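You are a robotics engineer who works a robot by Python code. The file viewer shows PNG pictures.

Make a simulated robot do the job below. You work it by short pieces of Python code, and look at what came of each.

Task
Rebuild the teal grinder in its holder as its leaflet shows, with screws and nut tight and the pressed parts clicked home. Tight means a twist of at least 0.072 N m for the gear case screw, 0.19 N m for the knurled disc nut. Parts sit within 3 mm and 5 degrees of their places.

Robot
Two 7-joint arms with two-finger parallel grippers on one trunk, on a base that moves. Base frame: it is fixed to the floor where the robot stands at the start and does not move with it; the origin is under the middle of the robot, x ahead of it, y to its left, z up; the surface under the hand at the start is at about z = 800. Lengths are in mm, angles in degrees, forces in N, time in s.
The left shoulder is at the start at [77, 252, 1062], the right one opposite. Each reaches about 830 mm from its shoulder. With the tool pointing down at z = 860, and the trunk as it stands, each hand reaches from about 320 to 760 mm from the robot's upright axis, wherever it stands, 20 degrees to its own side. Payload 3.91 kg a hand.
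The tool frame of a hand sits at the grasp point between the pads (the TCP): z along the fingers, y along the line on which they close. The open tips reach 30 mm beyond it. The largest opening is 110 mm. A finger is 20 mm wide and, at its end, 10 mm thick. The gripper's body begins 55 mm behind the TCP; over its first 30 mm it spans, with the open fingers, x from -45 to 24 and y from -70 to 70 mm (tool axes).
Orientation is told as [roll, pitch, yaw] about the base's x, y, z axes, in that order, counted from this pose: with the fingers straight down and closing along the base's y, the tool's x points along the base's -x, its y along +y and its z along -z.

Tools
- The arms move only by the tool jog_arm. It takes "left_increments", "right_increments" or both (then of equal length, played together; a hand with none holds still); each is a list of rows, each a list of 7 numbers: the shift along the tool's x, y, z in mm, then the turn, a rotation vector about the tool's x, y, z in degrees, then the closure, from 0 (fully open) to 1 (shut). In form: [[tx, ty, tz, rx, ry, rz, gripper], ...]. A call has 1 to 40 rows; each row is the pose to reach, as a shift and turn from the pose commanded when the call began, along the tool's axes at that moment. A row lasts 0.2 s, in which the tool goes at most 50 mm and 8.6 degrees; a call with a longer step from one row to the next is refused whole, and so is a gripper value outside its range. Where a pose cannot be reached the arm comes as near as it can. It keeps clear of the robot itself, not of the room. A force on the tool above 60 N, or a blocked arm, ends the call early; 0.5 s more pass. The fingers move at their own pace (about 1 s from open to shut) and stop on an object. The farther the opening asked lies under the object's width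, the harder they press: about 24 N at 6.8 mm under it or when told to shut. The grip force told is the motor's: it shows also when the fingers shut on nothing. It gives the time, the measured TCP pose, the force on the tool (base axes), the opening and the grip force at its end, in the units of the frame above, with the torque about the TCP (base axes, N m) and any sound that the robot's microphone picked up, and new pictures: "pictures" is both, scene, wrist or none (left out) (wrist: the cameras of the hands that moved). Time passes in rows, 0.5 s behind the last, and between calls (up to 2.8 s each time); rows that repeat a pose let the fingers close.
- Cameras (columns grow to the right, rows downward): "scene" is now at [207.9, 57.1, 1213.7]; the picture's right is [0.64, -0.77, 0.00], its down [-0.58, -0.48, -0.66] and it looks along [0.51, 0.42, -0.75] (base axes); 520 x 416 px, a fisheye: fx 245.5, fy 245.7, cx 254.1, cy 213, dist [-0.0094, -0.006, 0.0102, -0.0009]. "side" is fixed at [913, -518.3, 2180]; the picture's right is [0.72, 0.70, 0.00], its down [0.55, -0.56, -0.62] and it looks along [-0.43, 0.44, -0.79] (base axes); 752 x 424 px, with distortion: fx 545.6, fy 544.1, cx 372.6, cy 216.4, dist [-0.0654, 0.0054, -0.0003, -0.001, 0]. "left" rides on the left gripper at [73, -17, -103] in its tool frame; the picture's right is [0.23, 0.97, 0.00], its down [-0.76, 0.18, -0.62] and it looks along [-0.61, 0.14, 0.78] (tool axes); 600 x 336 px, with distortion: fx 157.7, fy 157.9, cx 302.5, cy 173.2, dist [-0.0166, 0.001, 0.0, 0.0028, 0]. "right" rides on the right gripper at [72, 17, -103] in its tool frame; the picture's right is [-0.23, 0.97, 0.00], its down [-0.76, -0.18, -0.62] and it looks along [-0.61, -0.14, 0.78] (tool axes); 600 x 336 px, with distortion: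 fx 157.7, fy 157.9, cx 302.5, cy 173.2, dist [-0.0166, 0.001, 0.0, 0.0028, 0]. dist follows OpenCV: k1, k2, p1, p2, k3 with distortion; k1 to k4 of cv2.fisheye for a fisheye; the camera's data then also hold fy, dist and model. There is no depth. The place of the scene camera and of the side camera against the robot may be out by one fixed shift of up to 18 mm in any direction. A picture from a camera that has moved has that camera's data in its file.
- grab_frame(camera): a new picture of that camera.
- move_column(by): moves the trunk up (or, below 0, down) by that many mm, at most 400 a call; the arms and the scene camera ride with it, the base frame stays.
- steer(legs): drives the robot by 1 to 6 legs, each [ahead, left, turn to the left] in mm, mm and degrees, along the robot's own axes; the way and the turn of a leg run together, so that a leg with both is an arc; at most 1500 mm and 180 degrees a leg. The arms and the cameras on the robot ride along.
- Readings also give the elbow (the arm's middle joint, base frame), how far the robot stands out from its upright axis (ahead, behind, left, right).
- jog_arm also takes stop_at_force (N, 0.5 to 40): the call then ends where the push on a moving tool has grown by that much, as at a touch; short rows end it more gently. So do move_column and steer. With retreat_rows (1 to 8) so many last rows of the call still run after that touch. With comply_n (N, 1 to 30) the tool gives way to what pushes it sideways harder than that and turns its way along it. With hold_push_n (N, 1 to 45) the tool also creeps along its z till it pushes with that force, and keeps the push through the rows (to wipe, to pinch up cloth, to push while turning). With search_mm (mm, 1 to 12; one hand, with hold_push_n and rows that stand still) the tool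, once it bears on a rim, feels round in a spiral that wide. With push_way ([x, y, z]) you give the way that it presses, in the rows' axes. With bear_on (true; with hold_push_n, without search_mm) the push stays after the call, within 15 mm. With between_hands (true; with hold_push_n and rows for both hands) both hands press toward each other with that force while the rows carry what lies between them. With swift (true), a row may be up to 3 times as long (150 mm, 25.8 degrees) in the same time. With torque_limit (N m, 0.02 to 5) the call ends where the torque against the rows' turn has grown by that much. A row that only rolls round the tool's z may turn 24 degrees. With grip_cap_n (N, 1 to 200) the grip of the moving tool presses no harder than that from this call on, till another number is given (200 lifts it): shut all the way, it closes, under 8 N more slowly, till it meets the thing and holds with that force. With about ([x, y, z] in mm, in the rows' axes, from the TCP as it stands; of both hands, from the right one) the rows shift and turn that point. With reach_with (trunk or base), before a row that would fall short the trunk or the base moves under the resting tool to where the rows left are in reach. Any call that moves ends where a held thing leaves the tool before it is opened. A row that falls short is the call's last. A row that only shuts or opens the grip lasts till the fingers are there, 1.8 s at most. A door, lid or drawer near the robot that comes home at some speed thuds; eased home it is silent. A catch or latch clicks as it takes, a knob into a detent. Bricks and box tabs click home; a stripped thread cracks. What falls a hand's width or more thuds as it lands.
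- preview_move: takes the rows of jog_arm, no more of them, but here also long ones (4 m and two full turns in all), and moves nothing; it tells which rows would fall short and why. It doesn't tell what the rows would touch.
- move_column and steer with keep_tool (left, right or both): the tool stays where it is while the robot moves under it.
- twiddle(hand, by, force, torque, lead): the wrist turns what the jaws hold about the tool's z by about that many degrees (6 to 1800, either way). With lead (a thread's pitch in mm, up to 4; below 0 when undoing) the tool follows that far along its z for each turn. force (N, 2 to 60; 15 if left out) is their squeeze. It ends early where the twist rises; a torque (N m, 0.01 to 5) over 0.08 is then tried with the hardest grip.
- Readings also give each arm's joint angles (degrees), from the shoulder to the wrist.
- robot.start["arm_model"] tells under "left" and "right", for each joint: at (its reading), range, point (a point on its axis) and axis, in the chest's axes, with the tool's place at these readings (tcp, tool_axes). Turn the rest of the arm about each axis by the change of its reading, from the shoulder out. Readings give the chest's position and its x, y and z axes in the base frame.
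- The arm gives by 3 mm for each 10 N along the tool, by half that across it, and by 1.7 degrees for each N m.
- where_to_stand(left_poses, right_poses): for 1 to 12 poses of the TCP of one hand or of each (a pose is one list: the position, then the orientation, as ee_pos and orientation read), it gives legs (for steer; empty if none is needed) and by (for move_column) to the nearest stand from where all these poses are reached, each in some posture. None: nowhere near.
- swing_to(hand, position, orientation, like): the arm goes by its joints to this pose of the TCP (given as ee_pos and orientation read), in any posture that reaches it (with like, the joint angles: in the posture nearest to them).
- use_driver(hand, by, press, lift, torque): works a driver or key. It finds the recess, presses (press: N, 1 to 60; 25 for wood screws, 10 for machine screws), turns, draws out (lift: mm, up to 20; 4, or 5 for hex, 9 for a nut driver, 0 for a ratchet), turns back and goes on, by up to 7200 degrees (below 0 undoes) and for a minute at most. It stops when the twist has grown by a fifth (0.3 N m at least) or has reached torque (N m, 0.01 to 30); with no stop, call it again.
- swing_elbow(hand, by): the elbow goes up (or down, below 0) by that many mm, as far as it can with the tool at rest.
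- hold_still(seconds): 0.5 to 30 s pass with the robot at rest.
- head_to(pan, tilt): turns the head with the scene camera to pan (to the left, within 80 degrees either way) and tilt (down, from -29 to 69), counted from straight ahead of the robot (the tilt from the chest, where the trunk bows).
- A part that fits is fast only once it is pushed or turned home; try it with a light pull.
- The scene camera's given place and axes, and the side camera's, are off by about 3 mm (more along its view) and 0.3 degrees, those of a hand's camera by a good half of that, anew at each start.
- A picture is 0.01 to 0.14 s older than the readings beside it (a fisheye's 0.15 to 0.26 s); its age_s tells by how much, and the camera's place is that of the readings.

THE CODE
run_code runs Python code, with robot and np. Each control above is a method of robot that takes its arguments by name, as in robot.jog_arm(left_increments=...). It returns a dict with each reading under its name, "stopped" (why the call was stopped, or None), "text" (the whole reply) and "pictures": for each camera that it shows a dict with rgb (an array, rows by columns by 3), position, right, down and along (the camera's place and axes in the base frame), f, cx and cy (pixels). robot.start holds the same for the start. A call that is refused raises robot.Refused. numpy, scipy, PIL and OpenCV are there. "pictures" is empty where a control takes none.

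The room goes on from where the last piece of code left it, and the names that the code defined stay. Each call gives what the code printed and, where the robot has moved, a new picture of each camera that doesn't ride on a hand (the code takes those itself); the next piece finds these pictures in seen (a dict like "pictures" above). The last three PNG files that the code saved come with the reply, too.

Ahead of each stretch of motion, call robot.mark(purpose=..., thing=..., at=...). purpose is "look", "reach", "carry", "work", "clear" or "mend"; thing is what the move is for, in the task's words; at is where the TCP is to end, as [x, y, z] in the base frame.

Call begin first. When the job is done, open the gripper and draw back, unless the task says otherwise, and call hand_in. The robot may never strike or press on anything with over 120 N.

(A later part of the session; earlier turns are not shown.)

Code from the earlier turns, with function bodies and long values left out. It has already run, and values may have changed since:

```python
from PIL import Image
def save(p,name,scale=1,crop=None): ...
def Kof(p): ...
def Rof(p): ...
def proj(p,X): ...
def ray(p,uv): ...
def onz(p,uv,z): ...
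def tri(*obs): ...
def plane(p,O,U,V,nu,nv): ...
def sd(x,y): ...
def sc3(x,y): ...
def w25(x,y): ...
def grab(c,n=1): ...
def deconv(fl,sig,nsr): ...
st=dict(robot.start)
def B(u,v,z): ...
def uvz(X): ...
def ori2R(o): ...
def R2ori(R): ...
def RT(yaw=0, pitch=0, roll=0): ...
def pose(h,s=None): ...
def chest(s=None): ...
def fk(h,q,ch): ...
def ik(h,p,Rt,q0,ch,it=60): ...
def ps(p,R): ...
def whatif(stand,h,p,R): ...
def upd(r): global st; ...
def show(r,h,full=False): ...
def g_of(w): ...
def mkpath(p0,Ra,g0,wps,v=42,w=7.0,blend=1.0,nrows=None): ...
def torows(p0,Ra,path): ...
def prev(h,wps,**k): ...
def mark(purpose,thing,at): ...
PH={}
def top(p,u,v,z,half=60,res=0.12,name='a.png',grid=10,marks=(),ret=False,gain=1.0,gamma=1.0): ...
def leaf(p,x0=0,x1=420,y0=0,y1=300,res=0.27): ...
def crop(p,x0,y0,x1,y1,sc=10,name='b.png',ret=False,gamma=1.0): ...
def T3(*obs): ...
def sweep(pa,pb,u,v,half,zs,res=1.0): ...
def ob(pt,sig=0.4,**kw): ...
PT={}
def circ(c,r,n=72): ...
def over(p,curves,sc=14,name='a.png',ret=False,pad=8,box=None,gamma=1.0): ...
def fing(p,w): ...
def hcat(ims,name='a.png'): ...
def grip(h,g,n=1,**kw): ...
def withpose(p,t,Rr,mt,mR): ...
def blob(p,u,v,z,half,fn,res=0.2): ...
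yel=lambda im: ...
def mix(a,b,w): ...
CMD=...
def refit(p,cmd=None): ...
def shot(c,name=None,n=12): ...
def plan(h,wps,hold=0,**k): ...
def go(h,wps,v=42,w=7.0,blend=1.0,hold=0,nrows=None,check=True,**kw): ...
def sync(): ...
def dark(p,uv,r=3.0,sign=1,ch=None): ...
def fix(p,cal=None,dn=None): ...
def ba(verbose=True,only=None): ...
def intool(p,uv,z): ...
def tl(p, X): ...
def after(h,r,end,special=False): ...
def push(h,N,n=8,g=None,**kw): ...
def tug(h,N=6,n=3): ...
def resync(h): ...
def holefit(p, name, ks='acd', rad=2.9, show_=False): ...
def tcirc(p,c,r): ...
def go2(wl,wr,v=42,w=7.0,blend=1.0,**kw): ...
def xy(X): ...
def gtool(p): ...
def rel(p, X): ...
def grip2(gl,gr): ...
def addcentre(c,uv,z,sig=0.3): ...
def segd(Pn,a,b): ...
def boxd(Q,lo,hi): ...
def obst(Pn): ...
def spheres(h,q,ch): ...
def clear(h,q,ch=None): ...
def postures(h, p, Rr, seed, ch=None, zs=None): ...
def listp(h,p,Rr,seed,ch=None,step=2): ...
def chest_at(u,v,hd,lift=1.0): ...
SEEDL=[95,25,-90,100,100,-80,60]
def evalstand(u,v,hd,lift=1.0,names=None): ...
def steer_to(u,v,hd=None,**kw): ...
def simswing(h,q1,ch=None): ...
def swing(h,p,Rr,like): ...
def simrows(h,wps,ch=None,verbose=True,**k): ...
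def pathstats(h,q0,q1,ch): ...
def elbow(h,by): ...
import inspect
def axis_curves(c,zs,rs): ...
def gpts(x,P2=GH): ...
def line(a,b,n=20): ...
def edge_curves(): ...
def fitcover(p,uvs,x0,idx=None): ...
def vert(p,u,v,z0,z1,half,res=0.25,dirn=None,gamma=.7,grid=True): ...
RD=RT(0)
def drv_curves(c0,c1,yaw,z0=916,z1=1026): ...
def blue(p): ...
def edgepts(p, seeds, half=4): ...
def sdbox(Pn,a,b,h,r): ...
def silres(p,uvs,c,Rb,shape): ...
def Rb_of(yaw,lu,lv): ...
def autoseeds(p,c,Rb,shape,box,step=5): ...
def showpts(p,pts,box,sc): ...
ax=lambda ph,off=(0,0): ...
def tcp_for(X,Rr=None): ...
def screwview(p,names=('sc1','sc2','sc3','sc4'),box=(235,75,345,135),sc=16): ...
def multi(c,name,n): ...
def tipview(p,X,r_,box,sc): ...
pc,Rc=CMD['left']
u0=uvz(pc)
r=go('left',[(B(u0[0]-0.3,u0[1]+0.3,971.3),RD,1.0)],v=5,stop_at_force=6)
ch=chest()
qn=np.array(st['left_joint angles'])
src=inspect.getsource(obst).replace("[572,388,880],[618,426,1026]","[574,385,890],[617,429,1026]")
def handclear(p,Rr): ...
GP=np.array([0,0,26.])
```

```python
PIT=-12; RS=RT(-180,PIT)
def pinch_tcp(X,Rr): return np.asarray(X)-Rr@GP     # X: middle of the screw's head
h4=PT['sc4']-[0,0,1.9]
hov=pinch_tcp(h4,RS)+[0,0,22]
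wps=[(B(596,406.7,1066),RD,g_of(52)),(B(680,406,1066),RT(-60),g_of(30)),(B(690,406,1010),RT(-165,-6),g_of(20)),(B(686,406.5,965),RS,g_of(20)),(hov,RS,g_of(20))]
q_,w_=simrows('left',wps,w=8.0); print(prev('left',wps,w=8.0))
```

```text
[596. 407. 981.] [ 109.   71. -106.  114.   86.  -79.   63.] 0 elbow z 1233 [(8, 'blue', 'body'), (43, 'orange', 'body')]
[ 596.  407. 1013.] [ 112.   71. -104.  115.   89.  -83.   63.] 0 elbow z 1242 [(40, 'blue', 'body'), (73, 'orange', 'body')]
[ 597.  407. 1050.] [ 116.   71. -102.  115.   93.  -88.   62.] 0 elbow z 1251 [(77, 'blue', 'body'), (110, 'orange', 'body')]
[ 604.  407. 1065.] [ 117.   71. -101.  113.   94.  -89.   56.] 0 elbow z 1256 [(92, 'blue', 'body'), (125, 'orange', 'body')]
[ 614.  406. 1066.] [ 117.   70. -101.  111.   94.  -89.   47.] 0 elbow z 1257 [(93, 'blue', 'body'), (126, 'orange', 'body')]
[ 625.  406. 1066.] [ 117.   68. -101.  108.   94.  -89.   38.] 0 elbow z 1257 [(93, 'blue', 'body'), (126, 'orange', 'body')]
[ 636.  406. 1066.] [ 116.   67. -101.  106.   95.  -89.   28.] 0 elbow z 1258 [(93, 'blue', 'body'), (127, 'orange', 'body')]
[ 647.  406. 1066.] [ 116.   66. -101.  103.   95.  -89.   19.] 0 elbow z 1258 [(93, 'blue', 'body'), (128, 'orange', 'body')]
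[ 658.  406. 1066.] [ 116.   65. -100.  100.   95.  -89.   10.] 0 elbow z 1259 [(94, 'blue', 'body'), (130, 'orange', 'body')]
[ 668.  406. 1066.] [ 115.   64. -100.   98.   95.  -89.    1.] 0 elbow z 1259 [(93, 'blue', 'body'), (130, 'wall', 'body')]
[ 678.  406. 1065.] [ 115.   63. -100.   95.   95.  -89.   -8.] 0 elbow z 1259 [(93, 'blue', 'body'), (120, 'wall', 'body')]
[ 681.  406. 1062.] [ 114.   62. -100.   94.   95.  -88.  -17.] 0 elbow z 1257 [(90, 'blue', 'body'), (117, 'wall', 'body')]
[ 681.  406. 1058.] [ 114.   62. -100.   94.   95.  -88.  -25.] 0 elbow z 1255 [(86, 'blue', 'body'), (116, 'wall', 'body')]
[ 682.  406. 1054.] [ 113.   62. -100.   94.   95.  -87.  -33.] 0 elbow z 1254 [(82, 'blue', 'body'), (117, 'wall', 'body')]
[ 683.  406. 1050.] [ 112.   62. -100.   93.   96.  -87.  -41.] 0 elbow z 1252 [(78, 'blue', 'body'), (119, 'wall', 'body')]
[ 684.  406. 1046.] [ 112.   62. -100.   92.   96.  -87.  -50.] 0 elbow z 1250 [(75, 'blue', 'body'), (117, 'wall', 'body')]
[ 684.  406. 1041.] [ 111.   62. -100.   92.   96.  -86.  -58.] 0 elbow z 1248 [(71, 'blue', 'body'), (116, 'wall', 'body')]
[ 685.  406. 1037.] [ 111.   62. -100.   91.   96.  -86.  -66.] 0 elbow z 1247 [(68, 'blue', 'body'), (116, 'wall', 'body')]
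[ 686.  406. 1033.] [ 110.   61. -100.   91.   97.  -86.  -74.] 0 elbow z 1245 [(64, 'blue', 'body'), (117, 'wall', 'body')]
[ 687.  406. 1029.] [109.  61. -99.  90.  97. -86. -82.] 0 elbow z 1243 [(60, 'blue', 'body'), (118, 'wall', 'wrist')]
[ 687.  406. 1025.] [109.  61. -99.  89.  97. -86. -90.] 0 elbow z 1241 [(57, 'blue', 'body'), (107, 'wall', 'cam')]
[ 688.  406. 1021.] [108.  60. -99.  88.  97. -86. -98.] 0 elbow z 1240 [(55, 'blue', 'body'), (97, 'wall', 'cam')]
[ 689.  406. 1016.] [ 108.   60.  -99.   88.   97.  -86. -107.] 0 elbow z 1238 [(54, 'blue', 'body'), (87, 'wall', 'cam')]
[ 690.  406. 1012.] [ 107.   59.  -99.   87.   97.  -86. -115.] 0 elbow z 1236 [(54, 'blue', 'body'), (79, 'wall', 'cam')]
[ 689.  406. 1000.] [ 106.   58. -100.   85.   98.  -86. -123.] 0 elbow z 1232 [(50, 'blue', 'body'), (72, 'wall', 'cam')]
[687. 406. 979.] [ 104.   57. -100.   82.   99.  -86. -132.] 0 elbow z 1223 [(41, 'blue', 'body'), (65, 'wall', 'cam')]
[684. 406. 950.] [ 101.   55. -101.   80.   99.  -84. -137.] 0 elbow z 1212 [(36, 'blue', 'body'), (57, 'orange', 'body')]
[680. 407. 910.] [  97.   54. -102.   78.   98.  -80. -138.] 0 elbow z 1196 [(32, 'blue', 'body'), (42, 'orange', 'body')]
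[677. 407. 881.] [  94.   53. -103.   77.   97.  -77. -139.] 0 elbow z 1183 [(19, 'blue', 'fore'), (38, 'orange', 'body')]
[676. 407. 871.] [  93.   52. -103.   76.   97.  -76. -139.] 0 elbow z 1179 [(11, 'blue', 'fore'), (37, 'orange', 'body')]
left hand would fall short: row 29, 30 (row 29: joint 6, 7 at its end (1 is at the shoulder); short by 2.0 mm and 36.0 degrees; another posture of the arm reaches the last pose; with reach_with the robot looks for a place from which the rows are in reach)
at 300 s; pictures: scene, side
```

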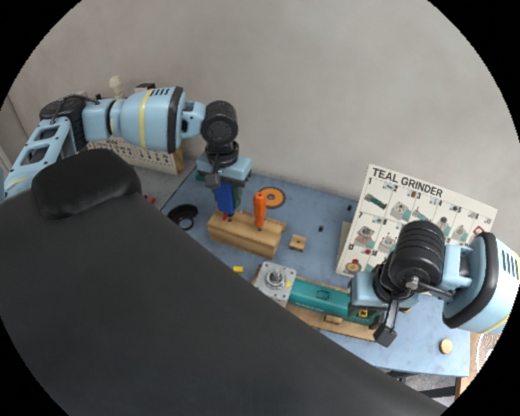

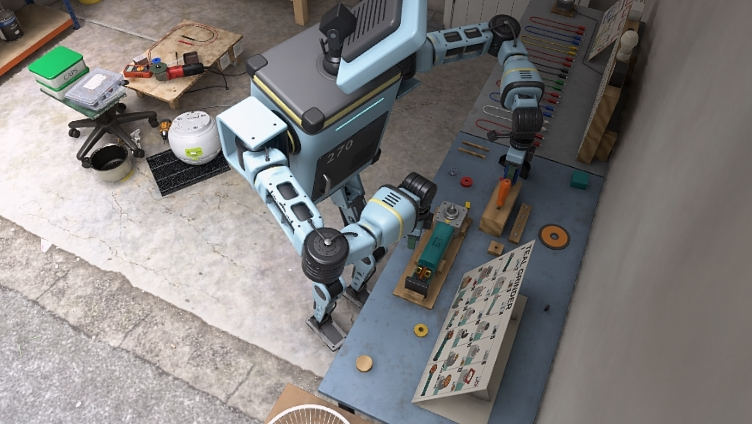

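```python
for pit in(-12,-20,-28):
  for n in('sc1','sc2','sc3','sc4'):
    Rr=RT(-178,pit); fam=postures('left',pinch_tcp(PT[n]-[0,0,1.9],Rr),Rr,[93,52,-103,76,97,-76,-139])
    print(pit,n,[(int(fk('left',q,ch)[2][3][2]),clear('left',q,ch)[0][0],int(q[5]),int(q[6])) for q in fam[::2]])
wps2=[(B(596,406.7,1066),RD,g_of(52)),(B(680,406,1066),RT(-60),g_of(30)),(B(690,406,1010),RT(-160,-6),g_of(20)),(B(686,406.5,965),RT(-172,-12),g_of(20)),(hov,RT(-172,-12),g_of(20))]
print(prev('left',wps2,w=8.0))
```

```text
-12 sc1 [(1239, 31, -53, -139), (1213, 21, -60, -133), (1177, 7, -69, -129), (1137, -11, -78, -128), (1096, -30, -88, -129), (1057, -44, -97, -132), (1022, -53, -105, -138), (997, -37, -112, -147)]
-12 sc2 [(1242, 16, -53, -141), (1217, 9, -60, -136), (1180, -2, -69, -132), (1141, -13, -78, -131), (1101, -29, -87, -132), (1061, -46, -96, -135), (1024, -62, -105, -140), (996, -64, -112, -148)]
-12 sc3 [(1243, 14, -53, -143), (1219, 7, -60, -139), (1183, -3, -68, -135), (1145, -14, -77, -134), (1106, -26, -86, -135), (1067, -39, -95, -137), (1029, -58, -104, -142), (998, -66, -112, -150)]
-12 sc4 [(1242, 14, -54, -146), (1221, 8, -60, -142), (1186, 0, -68, -139), (1150, -8, -77, -138), (1113, -17, -85, -138), (1074, -28, -94, -141), (1035, -39, -103, -145), (1002, -50, -111, -153)]
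-20 sc1 [(1216, 34, -64, -148), (1194, 21, -69, -143), (1164, 6, -77, -138), (1130, -9, -85, -136), (1095, -23, -93, -136), (1063, -36, -101, -139), (1035, -45, -109, -143), (1019, -32, -114, -149)]
-20 sc2 [(1018, -59, -113, -150), (1034, -56, -109, -145), (1064, -43, -101, -140), (1098, -28, -93, -138), (1134, -12, -84, -138), (1168, 4, -76, -140), (1200, 16, -69, -145), (1221, 23, -64, -150)]
-20 sc3 [(1223, 19, -64, -152), (1203, 14, -68, -147), (1172, 4, -76, -143), (1138, -11, -84, -141), (1103, -27, -92, -141), (1068, -43, -101, -143), (1036, -58, -109, -148), (1019, -63, -113, -152)]
-20 sc4 [(1224, 19, -64, -155), (1205, 14, -69, -151), (1175, 8, -76, -147), (1142, 0, -84, -145), (1108, -9, -92, -145), (1073, -22, -100, -146), (1040, -37, -108, -151), (1020, -47, -113, -155)]
-28 sc1 [(1179, 28, -78, -156), (1166, 20, -81, -152), (1145, 10, -86, -148), (1122, -5, -92, -145), (1098, -18, -99, -145), (1076, -26, -105, -147), (1058, -26, -111, -150), (1050, -22, -114, -154)]
-28 sc2 [(1188, 18, -77, -158), (1174, 11, -80, -153), (1151, 2, -86, -149), (1125, -8, -92, -147), (1098, -22, -99, -146), (1073, -36, -106, -148), (1052, -48, -112, -152)]
-28 sc3 [(1047, -51, -114, -155), (1061, -43, -109, -152), (1086, -27, -103, -149), (1114, -14, -95, -149), (1142, -3, -88, -150), (1167, 7, -82, -153), (1189, 16, -77, -158)]
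-28 sc4 [(1048, -36, -114, -158), (1063, -29, -109, -155), (1089, -19, -102, -152), (1117, -9, -95, -152), (1145, 1, -89, -153), (1170, 9, -82, -156), (1192, 17, -77, -162)]
every row is in reach
at 300 s; pictures: scene, side
```

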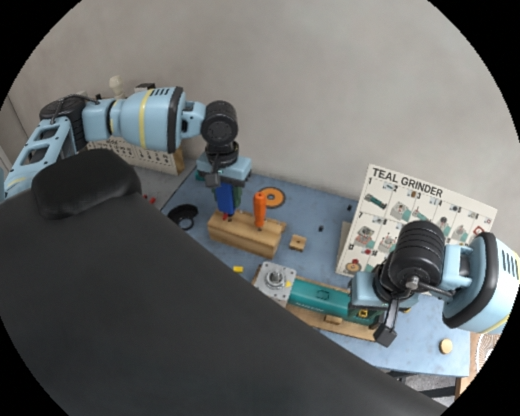

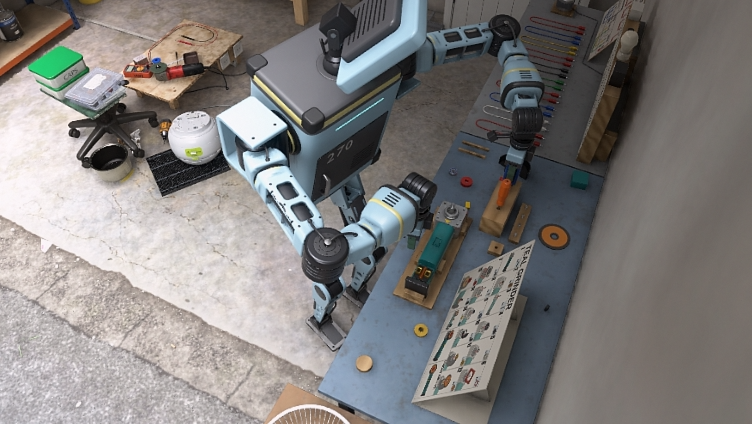

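```python
def best_at(chx,X,Rr,seed,h='left'):
    fam=postures(h,pinch_tcp(X,Rr),Rr,seed,chx)
    if not fam: return None
    o=sorted([(int(fk(h,q,chx)[2][3][2]),clear(h,q,chx)[0][0]) for q in fam],reverse=True)
    return o
for s3 in[(96,186,-19.3),(150,170,-19.3),(150,230,-19.3),(180,200,-19.3),(150,300,-19.3),(180,330,-25)]:
    chx=chest_at(*s3,1.0); print('STAND',s3,uvz(fk('left',SEEDL,chx)[2][1]))
    for n in('sc1','sc2','sc3','sc4'):
        o=best_at(chx,PT[n]-[0,0,1.9],RT(-178,-15),[93,52,-103,76,97,-76,-139]); print('  ',n,o[:12:2] if o else None)
    for n,yw in(('ca',-210),('cb',-110),('cd',-160)):
        o=best_at(chx,xy(PT[n])+[0,0,886],RT(yw,-15),[108,40,-124,137,67,-66,63+56+yw]); print('  ',n,o[:12:3] if o else None)
```

```text
STAND (96, 186, -19.3) [ 205.7  418.3 1233. ]
   sc1 [(1234, 34), (1209, 24), (1174, 7), (1136, -10), (1097, -28), (1059, -42)]
   sc2 [(1237, 19), (1213, 12), (1178, 2), (1140, -11), (1101, -29), (1063, -46)]
   sc3 [(1238, 17), (1216, 10), (1181, 1), (1145, -9), (1107, -24), (1068, -41)]
   sc4 [(1238, 16), (1218, 11), (1184, 3), (1149, -5), (1113, -13), (1075, -23)]
   ca [(1328, 70), (1244, 70), (1155, 58), (1071, 46)]
   cb [(1301, 21), (1239, 21), (1170, 21), (1105, 21)]
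   cd [(1332, 45), (1261, 45), (1169, 45), (1082, 45)]
STAND (150, 170, -19.3) [ 259.7  402.3 1233. ]
   sc1 [(1255, 38), (1226, 33), (1184, 18), (1141, -1), (1097, -21), (1053, -41)]
   sc2 [(1254, 31), (1228, 23), (1188, 12), (1147, -2), (1105, -21), (1062, -41)]
   sc3 [(1253, 27), (1230, 21), (1191, 10), (1153, -1), (1114, -11), (1072, -28)]
   sc4 [(1248, 26), (1212, 18), (1176, 10), (1141, 2), (1104, -6), (1063, -16)]
   ca [(1323, 70), (1236, 70), (1147, 43), (1064, 30)]
   cb [(1286, 21), (1211, 21), (1152, 21), (1092, 21)]
   cd [(1330, 45), (1255, 45), (1161, 45), (1074, 28)]
STAND (150, 230, -19.3) [ 259.7  462.3 1233. ]
   sc1 [(1252, 38), (1220, 32), (1178, 18), (1133, -1), (1088, -20), (1044, -45)]
   sc2 [(1254, 31), (1224, 25), (1182, 15), (1138, -1), (1093, -21), (1049, -41)]
   sc3 [(1255, 31), (1227, 24), (1186, 13), (1144, 3), (1101, -8), (1057, -23)]
   sc4 [(1254, 32), (1229, 27), (1190, 20), (1150, 12), (1109, 4), (1067, -5)]
   ca [(1348, 70), (1263, 70), (1161, 44), (1065, 20)]
   cb [(1315, 21), (1227, 21), (1146, 21), (1069, 18)]
   cd [(1352, 44), (1282, 45), (1180, 45), (1080, 20)]
STAND (180, 200, -19.3) [ 289.7  432.3 1233. ]
   sc1 [(1261, 38), (1229, 38), (1184, 26), (1138, 7), (1091, -13), (1044, -43)]
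   sc2 [(1260, 31), (1231, 31), (1188, 20), (1144, 5), (1100, -14), (1054, -34)]
   sc3 [(1258, 31), (1233, 29), (1192, 18), (1151, 7), (1110, -3), (1066, -16)]
   sc4 [(1253, 32), (1214, 27), (1176, 20), (1139, 12), (1101, 4), (1058, -6)]
   ca [(1339, 70), (1258, 70), (1158, 39), (1065, 12)]
   cb [(1298, 21), (1225, 21), (1152, 21), (1084, 18)]
   cd [(1343, 45), (1246, 45), (1143, 36), (1049, 5)]
STAND (150, 300, -19.3) [ 259.7  532.3 1233. ]
   sc1 [(1240, 38), (1208, 29), (1169, 16), (1126, -1), (1082, -20), (1042, -46)]
   sc2 [(1248, 31), (1215, 25), (1174, 16), (1129, 0), (1084, -19), (1042, -38)]
   sc3 [(1253, 31), (1221, 25), (1179, 16), (1134, 6), (1089, -5), (1045, -18)]
   sc4 [(1254, 32), (1225, 31), (1183, 26), (1140, 18), (1095, 10), (1051, 1)]
   ca [(1361, 70), (1316, 70), (1219, 67), (1113, 27)]
   cb [(1340, 21), (1252, 21), (1154, 21), (1062, 10)]
   cd [(1361, 45), (1326, 45), (1239, 45), (1132, 35)]
STAND (180, 330, -25) [ 312.3  550.2 1233. ]
   sc1 [(1255, 38), (1219, 38), (1175, 32), (1127, 16), (1079, -2), (1033, -27)]
   sc2 [(1261, 31), (1225, 31), (1180, 30), (1132, 19), (1084, 1), (1037, -17)]
   sc3 [(1262, 31), (1229, 31), (1184, 30), (1138, 21), (1091, 11), (1044, 0)]
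   sc4 [(1261, 32), (1232, 32), (1188, 32), (1144, 32), (1100, 27), (1054, 18)]
   ca [(1369, 70), (1311, 70), (1210, 60), (1100, 15)]
   cb [(1336, 21), (1244, 21), (1144, 18), (1051, -5)]
   cd [(1367, 45), (1326, 45), (1233, 45), (1123, 27)]
at 300 s; pictures: none, as the robot has not moved
```

```python
res={}
for n in('sc1','sc2','sc3','sc4'):
    out=[]
    for pit in(-15,-22,-30):
        for yaw in(-200,-185,-170,-155,-140):
            o=best_at(ch,PT[n]-[0,0,1.9],RT(yaw,pit),[93,52,-103,76,97,-76,-139+180+yaw])
            if o: out.append((o[2][1],pit,yaw,o[0],o[2],o[4]))
    for pit in(15,25,35):
        for yaw in(0,15,30,45):
            o=best_at(ch,PT[n]-[0,0,1.9],RT(yaw,pit),[93,52,-103,76,97,-76,41+yaw])
            if o and len(o)>4: out.append((o[2][1],pit,yaw,o[0],o[2],o[4]))
    print(n); [print('  ',a) for a in sorted(out,reverse=True)[:6]]
```

```text
sc1
   (34, -22, -200, (1206, 41), (1190, 34), (1162, 20))
   (31, -15, -200, (1230, 35), (1209, 31), (1174, 13))
   (28, -30, -200, (1150, 34), (1137, 28), (1121, 19))
   (25, -15, -185, (1231, 37), (1207, 25), (1173, 8))
   (25, -22, -185, (1207, 36), (1188, 25), (1160, 11))
   (25, -30, -185, (1161, 32), (1152, 25), (1137, 14))
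sc2
   (20, -22, -200, (1213, 29), (1197, 20), (1167, 5))
   (16, -15, -200, (1235, 23), (1214, 16), (1179, 5))
   (16, -22, -185, (1213, 25), (1194, 16), (1165, 3))
   (15, -22, -170, (1216, 22), (1194, 15), (1164, 2))
   (14, 25, 0, (1202, 19), (1185, 14), (1158, 2))
   (13, -15, -185, (1235, 20), (1212, 13), (1177, 2))
sc3
   (17, -22, -185, (1217, 21), (1199, 17), (1169, 4))
   (16, 35, 45, (1191, 18), (1170, 16), (1145, 13))
   (16, -22, -200, (1218, 20), (1202, 16), (1172, 4))
   (15, -22, -170, (1218, 20), (1198, 15), (1168, 3))
   (14, 25, 0, (1206, 21), (1189, 14), (1162, 3))
   (14, -30, -140, (1205, 17), (1181, 14), (1154, 10))
sc4
   (29, -30, -140, (1204, 29), (1182, 29), (1156, 29))
   (26, 35, 45, (1189, 26), (1170, 26), (1146, 26))
   (24, 25, 45, (1221, 24), (1195, 24), (1166, 24))
   (22, 25, 30, (1215, 22), (1193, 22), (1165, 20))
   (22, -30, -155, (1194, 24), (1177, 22), (1153, 18))
   (20, 35, 30, (1174, 21), (1159, 20), (1140, 18))
at 300 s; pictures: none, as the robot has not moved
```

```python
mark('clear','electric driver',B(596,406.7,1068))
r=grip('left',g_of(56)); resync('left')
r=go('left',[(B(595.8,406.7,1070),RD,g_of(56))],v=32)
p=shot('left','l73')
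mark('reach','gear case screw',pinch_tcp(PT['sc4']-[0,0,1.9],RT(-175,-15)))
r=steer_to(156,252,keep_tool='right')
hcat([top(p,594.5,406.5,1026,half=45,res=0.15,ret=True)],'a.png')
```

```text
t=300.8 stopped=None left: uvz=[595.9 406.4 970.5] rpy(bench)=[-0.2  0.2  0. ] F=[-0.4 -0.4 -0.3] T=[0.02, -0.01, -0.01] w=55.6 gf=0.1 q=[107.6, 70.4, -106.5, 113.8, 85.9, -77.3, 62.6] elbow=[ 434.7  661.1 1231.7]
   | left joints allow a turn about the tool's z of: [230.0, -110.0]
t=302.4 stopped=None left: uvz=[ 596.2  407.5 1070.7] rpy(bench)=[-0.2  0.2  0. ] F=[ 1.   0.6 -0.4] T=[0.06, 0.0, 0.01] w=55.6 gf=0.1 q=[119.9, 71.7, -102.0, 115.2, 95.5, -90.1, 62.1] elbow=[ 426.5  663.5 1261.6]
   | left joints allow a turn about the tool's z of: [230.0, -110.0]
    err [0.4 0.8 0.7] [-0.25  0.12  0.  ] 6 rows
leg [35.9 81.7  0. ] now [159.9 254.6   0. ] -19.1 None
t=305.3 stopped=None left: uvz=[ 656.7  473.2 1071.3] rpy(bench)=[-0.1 -0.2  0. ] F=[ 0.1 -0.7  0.4] T=[0.0, 0.03, 0.02] w=55.6 gf=0.1 q=[119.8, 71.8, -102.0, 115.6, 95.1, -90.0, 62.3] elbow=[ 487.4  732.2 1256.5]
t=305.3 stopped=None right: uvz=[420.   50.4 963.5] rpy(bench)=[-0.3  0.2  9.8] F=[0.1 0.6 0.6] T=[-0.02, 0.0, 0.0] w=32.0 gf=0.1 q=[97.6, 33.7, -97.7, 128.9, -101.9, 85.1, -112.6] elbow=[ 323.8 -236.9 1189. ]
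at 305 s; pictures: scene, side, a.png
```

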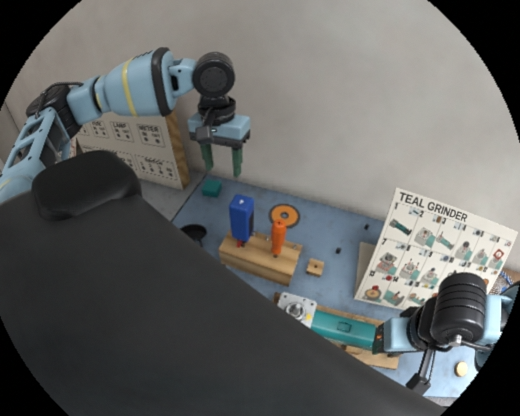

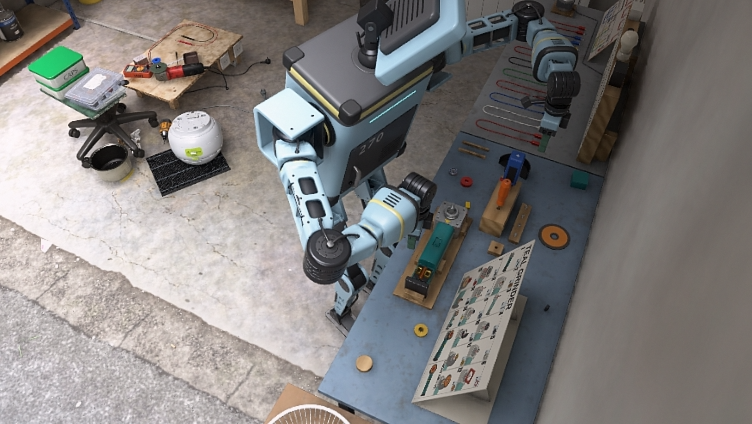

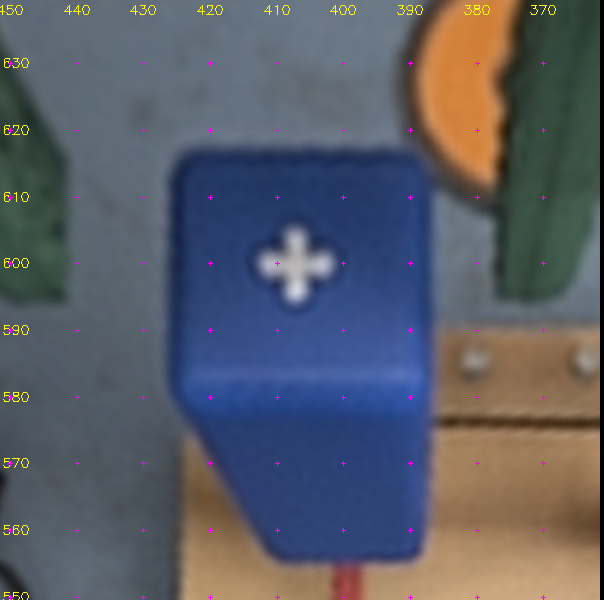

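```python
src=src.replace("[574,385,890],[617,429,1026]","[576,385,890],[621,429,1026]"); exec(src)
ch=chest(); qn=np.array(st['left_joint angles'],float)
def simpath(q,p0,Ra,wps,h='left',ch=None,**k):
    ch=ch or chest(); worst=(999,); emax=0
    for p,Rr,g in mkpath(p0,Ra,0,wps,**k):
        q,e=ik(h,p,Rr,q,ch,30); emax=max(emax,e); worst=min(worst,clear(h,q,ch)[0]+(tuple(uvz(p).round(0)),))
    return q,worst,round(emax,1),int(fk(h,q,ch)[2][3][2])
PIT=-16; RS=RT(-176,PIT)
def pick_pose(n,Rr=None): return pinch_tcp(PT[n]-[0,0,1.9],RS if Rr is None else Rr)
w1=[(B(685,440,1040),RT(-120,-5),0),(B(695,415,1000),RT(-165,-14),0),(pick_pose('sc4')+B(10,0,90),RS,0),(pick_pose('sc4'),RS,0)]
fam=postures('left',*CMD['left'],qn,ch)
for q in fam:
    ez=fk('left',q,ch)[2][3][2]
    if ez>1240: print(int(ez),q.round(0),(lambda o:(o[0].round(0),o[1:]))(simpath(q,*CMD['left'],w1,w=8)))
```

```text
1342 [ 155.   63. -146.  116.  105.  -73.   59.] (array([ 107.,   44., -130.,   86.,  112.,  -60., -127.]), ((28, 'blue', 'fore', (np.float64(678.0), np.float64(407.0), np.float64(848.0))), np.float64(0.2), 1219))
1333 [ 152.   64. -143.  116.  104.  -75.   60.] (array([ 106.,   44., -129.,   86.,  111.,  -61., -126.]), ((27, 'blue', 'fore', (np.float64(678.0), np.float64(407.0), np.float64(848.0))), np.float64(0.2), 1216))
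1309 [ 145.   67. -133.  116.  101.  -80.   61.] (array([ 104.,   46., -125.,   86.,  108.,  -63., -126.]), ((26, 'blue', 'fore', (np.float64(678.0), np.float64(407.0), np.float64(848.0))), np.float64(0.2), 1207))
1290 [ 137.   70. -123.  116.   99.  -84.   61.] (array([ 101.,   47., -119.,   86.,  105.,  -66., -125.]), ((24, 'blue', 'fore', (np.float64(678.0), np.float64(407.0), np.float64(848.0))), np.float64(0.2), 1196))
1273 [ 129.   71. -112.  116.   97.  -87.   62.] (array([  97.,   48., -113.,   86.,  101.,  -69., -124.]), ((22, 'blue', 'fore', (np.float64(678.0), np.float64(407.0), np.float64(848.0))), np.float64(0.2), 1183))
1257 [ 120.   72. -102.  116.   95.  -90.   62.] (array([  92.,   49., -106.,   86.,   98.,  -72., -123.]), ((19, 'blue', 'fore', (np.float64(678.0), np.float64(407.0), np.float64(848.0))), np.float64(0.2), 1168))
1242 [111.  72. -92. 116.  93. -93.  62.] (array([  87.,   50.,  -98.,   86.,   94.,  -76., -123.]), ((16, 'blue', 'fore', (np.float64(678.0), np.float64(407.0), np.float64(848.0))), np.float64(0.2), 1152))
at 305 s; pictures: none, as the robot has not moved
```

```python
hv=pick_pose('sc4')+B(2,0,40)
wps=[(B(685,440,1040),RT(-120,-5),g_of(30)),(B(695,415,1000),RT(-165,-14),g_of(20)),(hv+B(8,0,50),RS,g_of(20)),(hv,RS,g_of(20))]
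print(simpath(qn,*CMD['left'],wps,w=8.2))
r=go('left',wps,w=8.2); print(clear('left',st['left_joint angles']))
r=elbow('left',60)
p=shot('left','l74')
Image.fromarray(p['rgb']).resize((1800,1008),Image.BICUBIC).save('a.png')
```

```text
(array([  95.94752467,   51.56408036, -104.75474656,   89.31795675,
         98.99526616,  -76.36122253, -121.86824375]), (31, 'blue', 'body', (np.float64(680.0), np.float64(407.0), np.float64(888.0))), np.float64(0.3), 1186)
t=310.7 stopped=None left: uvz=[680.2 407.8 887. ] rpy(bench)=[   0.   -15.9 -176. ] F=[-0.4 -0.2  0.2] T=[0.0, -0.03, 0.01] w=21.1 gf=0.1 q=[95.1, 51.6, -103.6, 89.2, 98.4, -76.8, -121.8] elbow=[ 556.2  640.6 1184.5]
   | left joints allow a turn about the tool's z of: [50.0, -300.0]
    err [ 0.4  0.5 -1.4] [ 0.04 -0.09  0.  ] 25 rows
[(31, 'blue', 'body'), (50, 'orange', 'body')]
t=312.0 stopped=None left: uvz=[679.9 406.7 887.8] rpy(bench)=[   0.   -15.8 -176. ] F=[ 0.7 -0.5 -0.7] T=[-0.04, 0.0, 0.0] w=21.1 gf=0.1 q=[111.9, 46.4, -129.1, 89.5, 111.7, -64.4, -125.2] elbow=[ 571.1  613.8 1240.1]
[(32, 'blue', 'body'), (50, 'orange', 'body')]
at 312 s; pictures: scene, side, a.png
```

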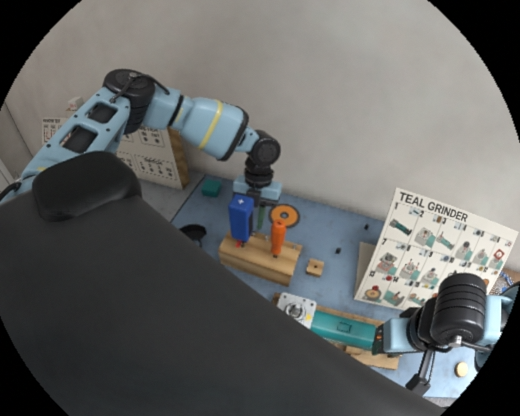

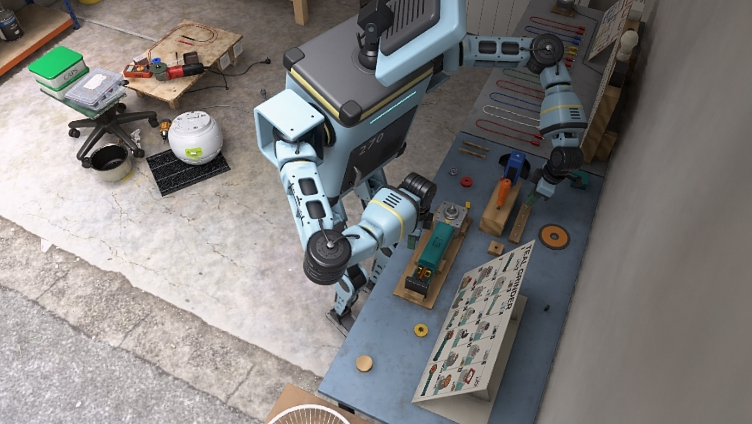

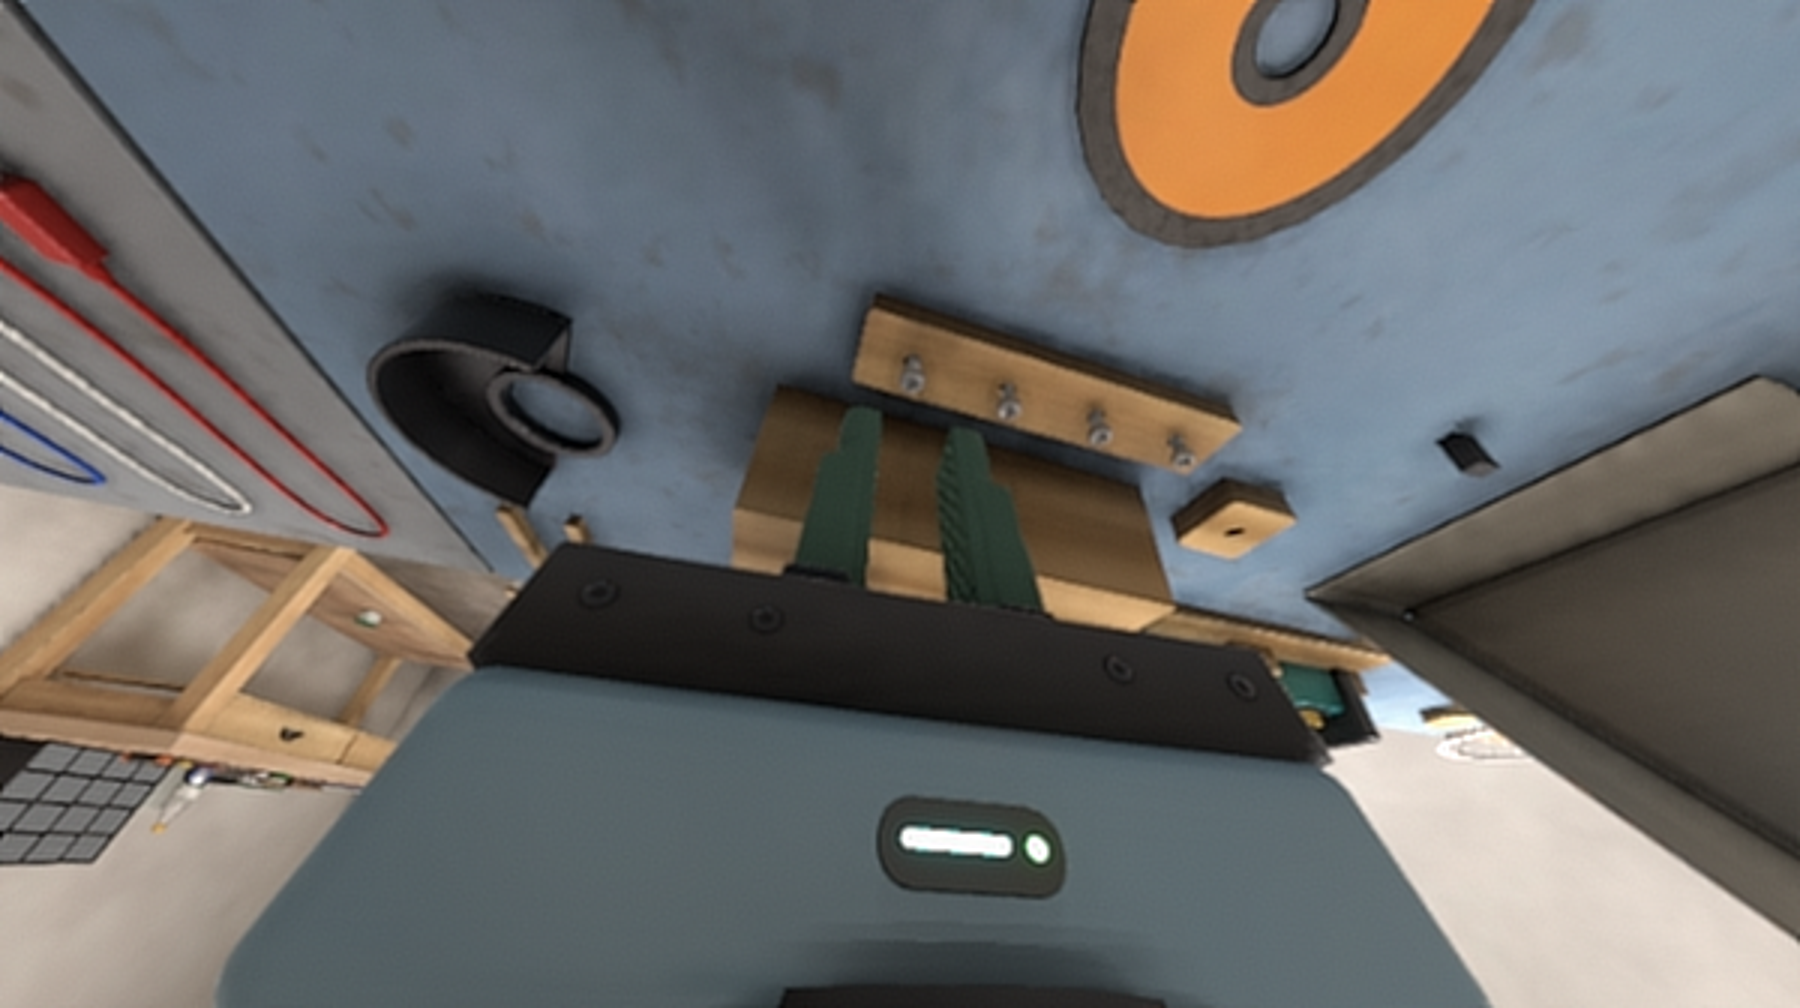

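```python
def scv(p,ns,box,sc): return over(p,[circ(PT[n],4.5) for n in ns]+[circ(xy(PT[n])+[0,0,813],3.3) for n in ns],sc,box=box,ret=True,gamma=.8)
hcat([scv(p,('sc1','sc2','sc3','sc4'),(290,108,405,162),16)])
print(simpath(np.array(st['left_joint angles']),*CMD['left'],[(pick_pose('sc4'),RS,0)]))
```

```text
(array([ 106.81480721,   44.19236485, -129.41856949,   85.94613922,
        111.19141671,  -60.67978369, -126.44074392]), (27, 'blue', 'fore', (np.float64(678.0), np.float64(407.0), np.float64(848.0))), np.float64(0.0), 1217)
at 312 s; pictures: a.png
```

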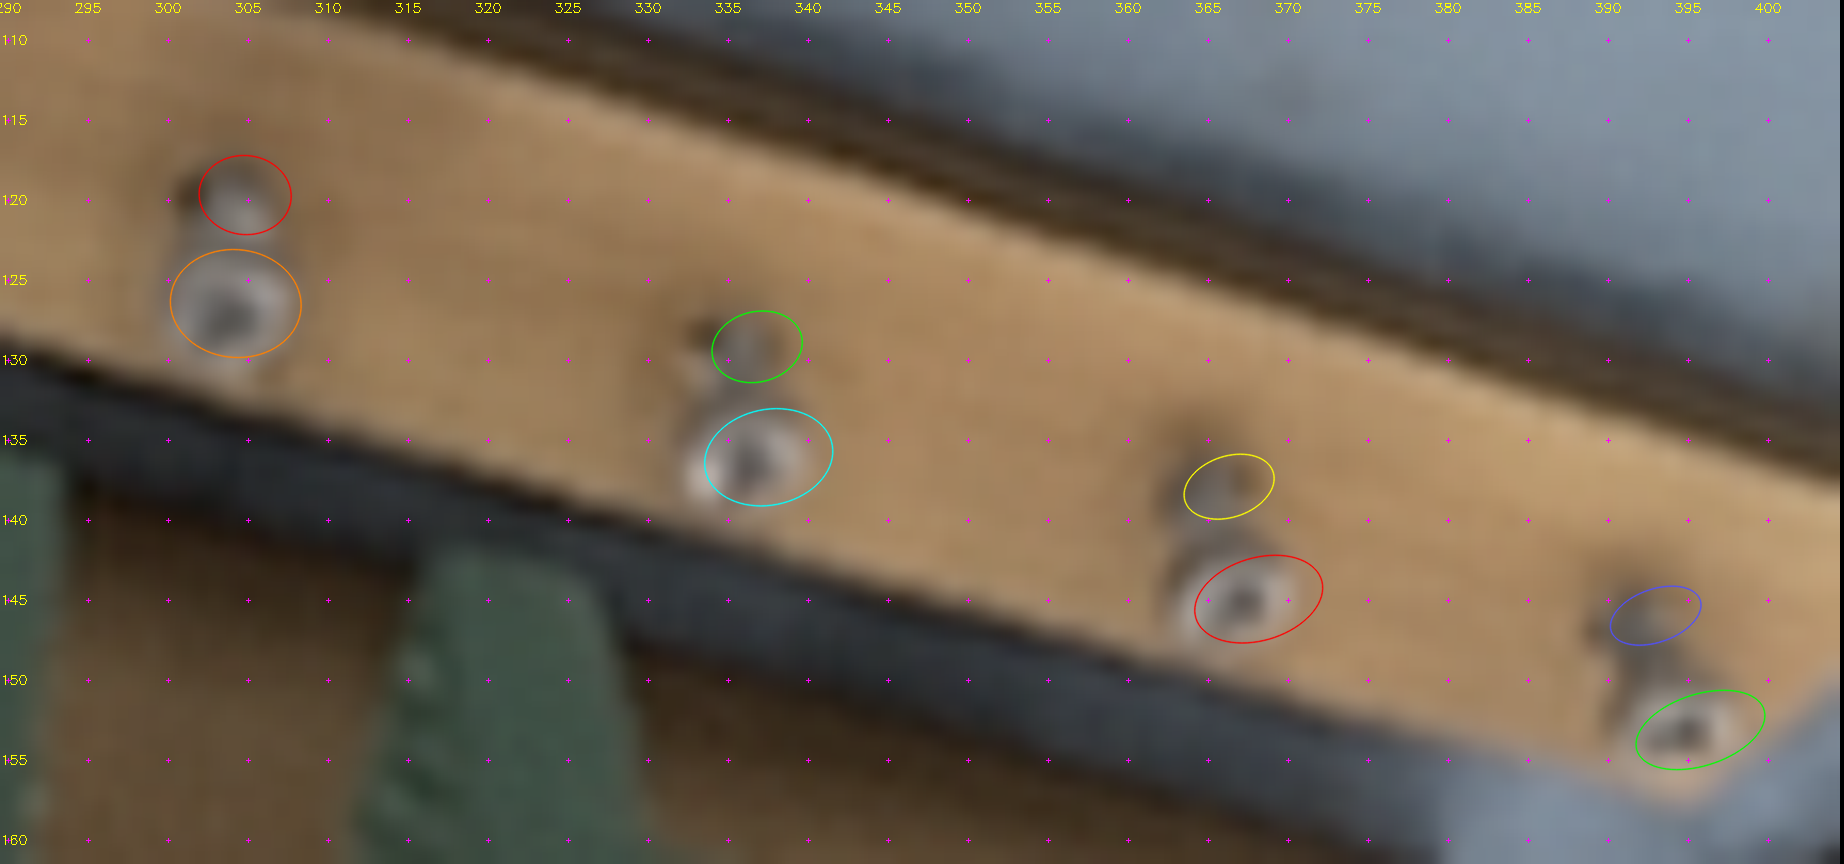

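```python
r=go('left',[(pick_pose('sc4')+B(0,0.7,0),RS,g_of(17))],v=16)
p=shot('left','l75')
def pinchview(p,box=(280,118,326,168),sc=18):
    c=tl(p,GP)[0]; return over(p,[circ(c+[0,0,1.9],4.5),circ(c-[0,0,10.6],3.3)],sc,box=box,ret=True,gamma=.8)
hcat([pinchview(p)]); print(clear('left',st['left_joint angles']))
```

```text
t=313.5 stopped=None left: uvz=[677.6 406.9 848.6] rpy(bench)=[  -0.2  -16.2 -175.9] F=[ 0.7 -0.4  0.4] T=[0.0, 0.05, 0.0] w=17.7 gf=0.1 q=[102.7, 46.2, -122.6, 85.7, 107.0, -64.5, -125.3] elbow=[ 571.3  612.8 1201.5]
   | left joints allow a turn about the tool's z of: [40.0, -300.0]
    err [-0.2 -1.1  0.2] [0.1  0.26 0.04] 5 rows
[(26, 'blue', 'fore'), (39, 'block', 'body')]
at 314 s; pictures: scene, side, a.png
```

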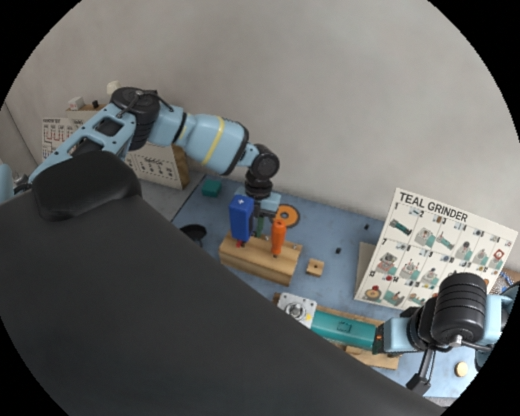

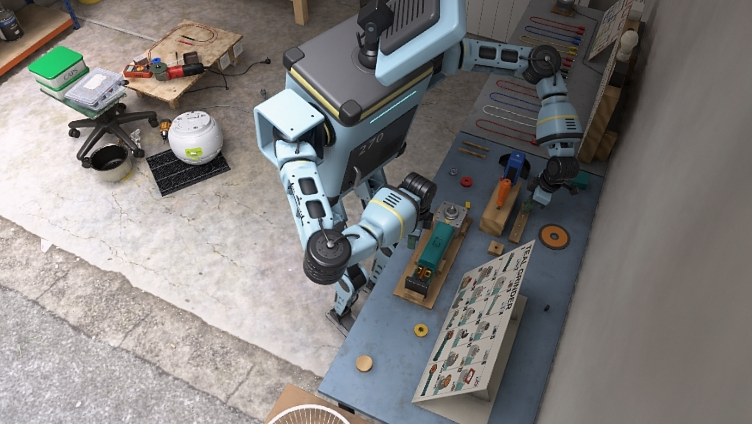

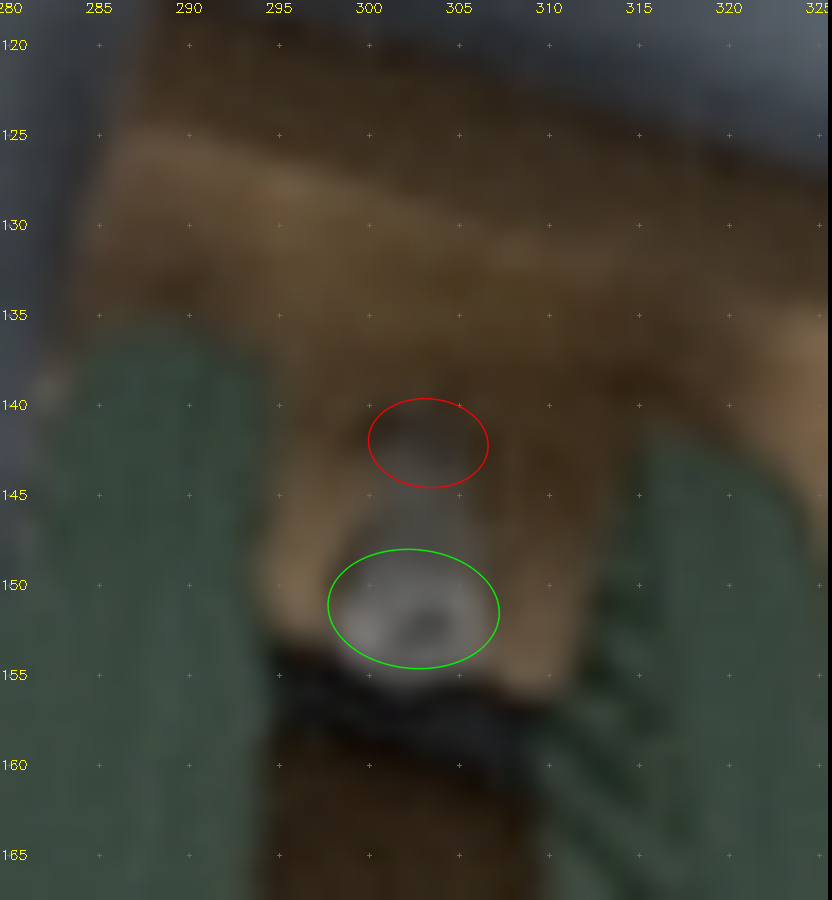

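```python
r=grip('left',1.0)
p=shot('left','l76')
YW={'ca':-208,'cb':-110,'cc':-198,'cd':-160}
def place_pose(n,zh): Rr=RT(YW[n],PIT); return pinch_tcp(xy(PT[n])+[0,0,zh],Rr),Rr
def carry_wps(n,zh=903):
    p0=CMD['left'][0]; v0=uvz(p0)[1]; t,Rr=place_pose(n,zh)
    w=[(p0+[0,0,30],RS,1.0),(p0+B(8,0,75),RS,1.0),(B(680,min(v0,255),975),RT(-180,PIT),1.0),(B(600,232,985),RT((-180+YW[n])/2,PIT),1.0),(xy(t)+[0,0,980],Rr,1.0),(t,Rr,1.0)]
    return w
wps=carry_wps('ca')
print(simpath(np.array(st['left_joint angles']),*CMD['left'],wps,v=36)); print(prev('left',wps,v=36))
hcat([pinchview(p)])
```

```text
t=314.1 stopped=None left: uvz=[677.5 407.1 848.6] rpy(bench)=[  -0.2  -16.2 -175.9] F=[ 0.   0.4 -0.3] T=[-0.01, 0.01, -0.02] w=7.9 gf=24.4 q=[102.7, 46.2, -122.6, 85.7, 107.0, -64.5, -125.3] elbow=[ 573.4  615.4 1201.6]
   | left joints allow a turn about the tool's z of: [40.0, -300.0]
(array([ 112.33984426,   25.1973748 , -121.17164632,  124.65120152,
         97.05439571,  -64.03810229,  -96.79408965]), (26, 'blue', 'fore', (np.float64(678.0), np.float64(408.0), np.float64(850.0))), np.float64(0.2), 1253)
every row is in reach
at 314 s; pictures: scene, side, a.png
```

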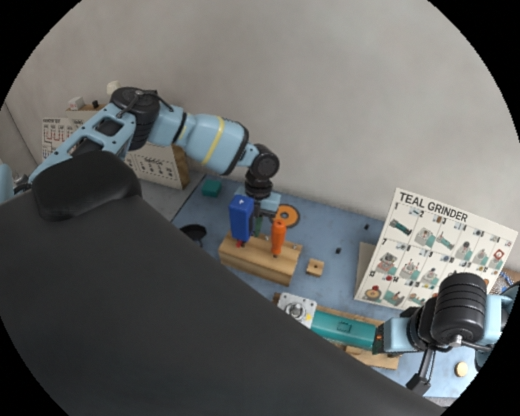

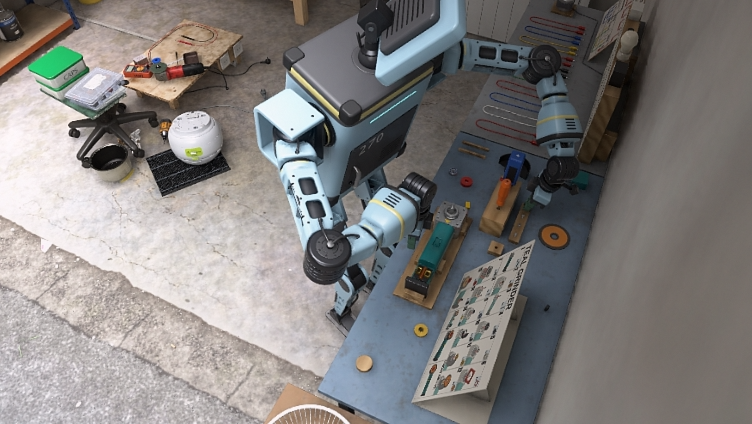

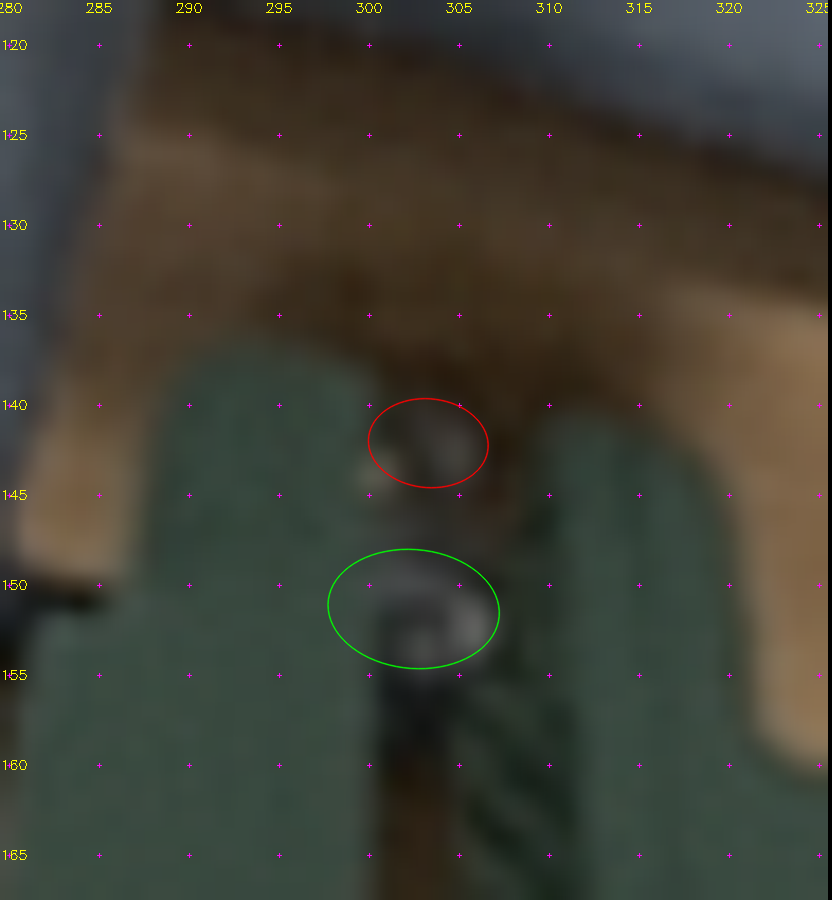

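```python
mark('carry','gear case screw',place_pose('ca',886)[0])
r=go('left',wps,v=36)
p=shot('left','l77'); q=shot('right','r77')
def holeview(p,q,n):
    c=tl(p,GP)[0]; ax=np.array([c-[0,0,k] for k in(0,22)]); hs=[circ(PT[k],2.9) for k in('ca','cb','cc','cd')]
    uv=proj(q,PT[n]+[0,0,8])[0].astype(int)
    return [over(p,[ax]+hs,14,box=(270,110,336,170),ret=True,gamma=.7),over(q,[ax]+hs,16,box=(uv[0]-28,uv[1]-22,uv[0]+28,uv[1]+24),ret=True,gamma=.7)]
hcat(holeview(p,q,'ca'))
```

```text
t=318.0 stopped=None left: uvz=[446.1 266.3 929.1] rpy(bench)=[  0.  -16.  152.2] F=[-0.  -0.3  0.2] T=[0.04, 0.0, 0.0] w=7.9 gf=24.3 q=[112.1, 25.6, -121.1, 124.7, 96.8, -64.1, -96.6] elbow=[ 599.8  496.4 1255.2]
   | left joints allow a turn about the tool's z of: [70.0, -280.0]
    err [ 0.5 -0.6  1.1] [0.  0.  0.2] 17 rows
at 318 s; pictures: scene, side, a.png
```

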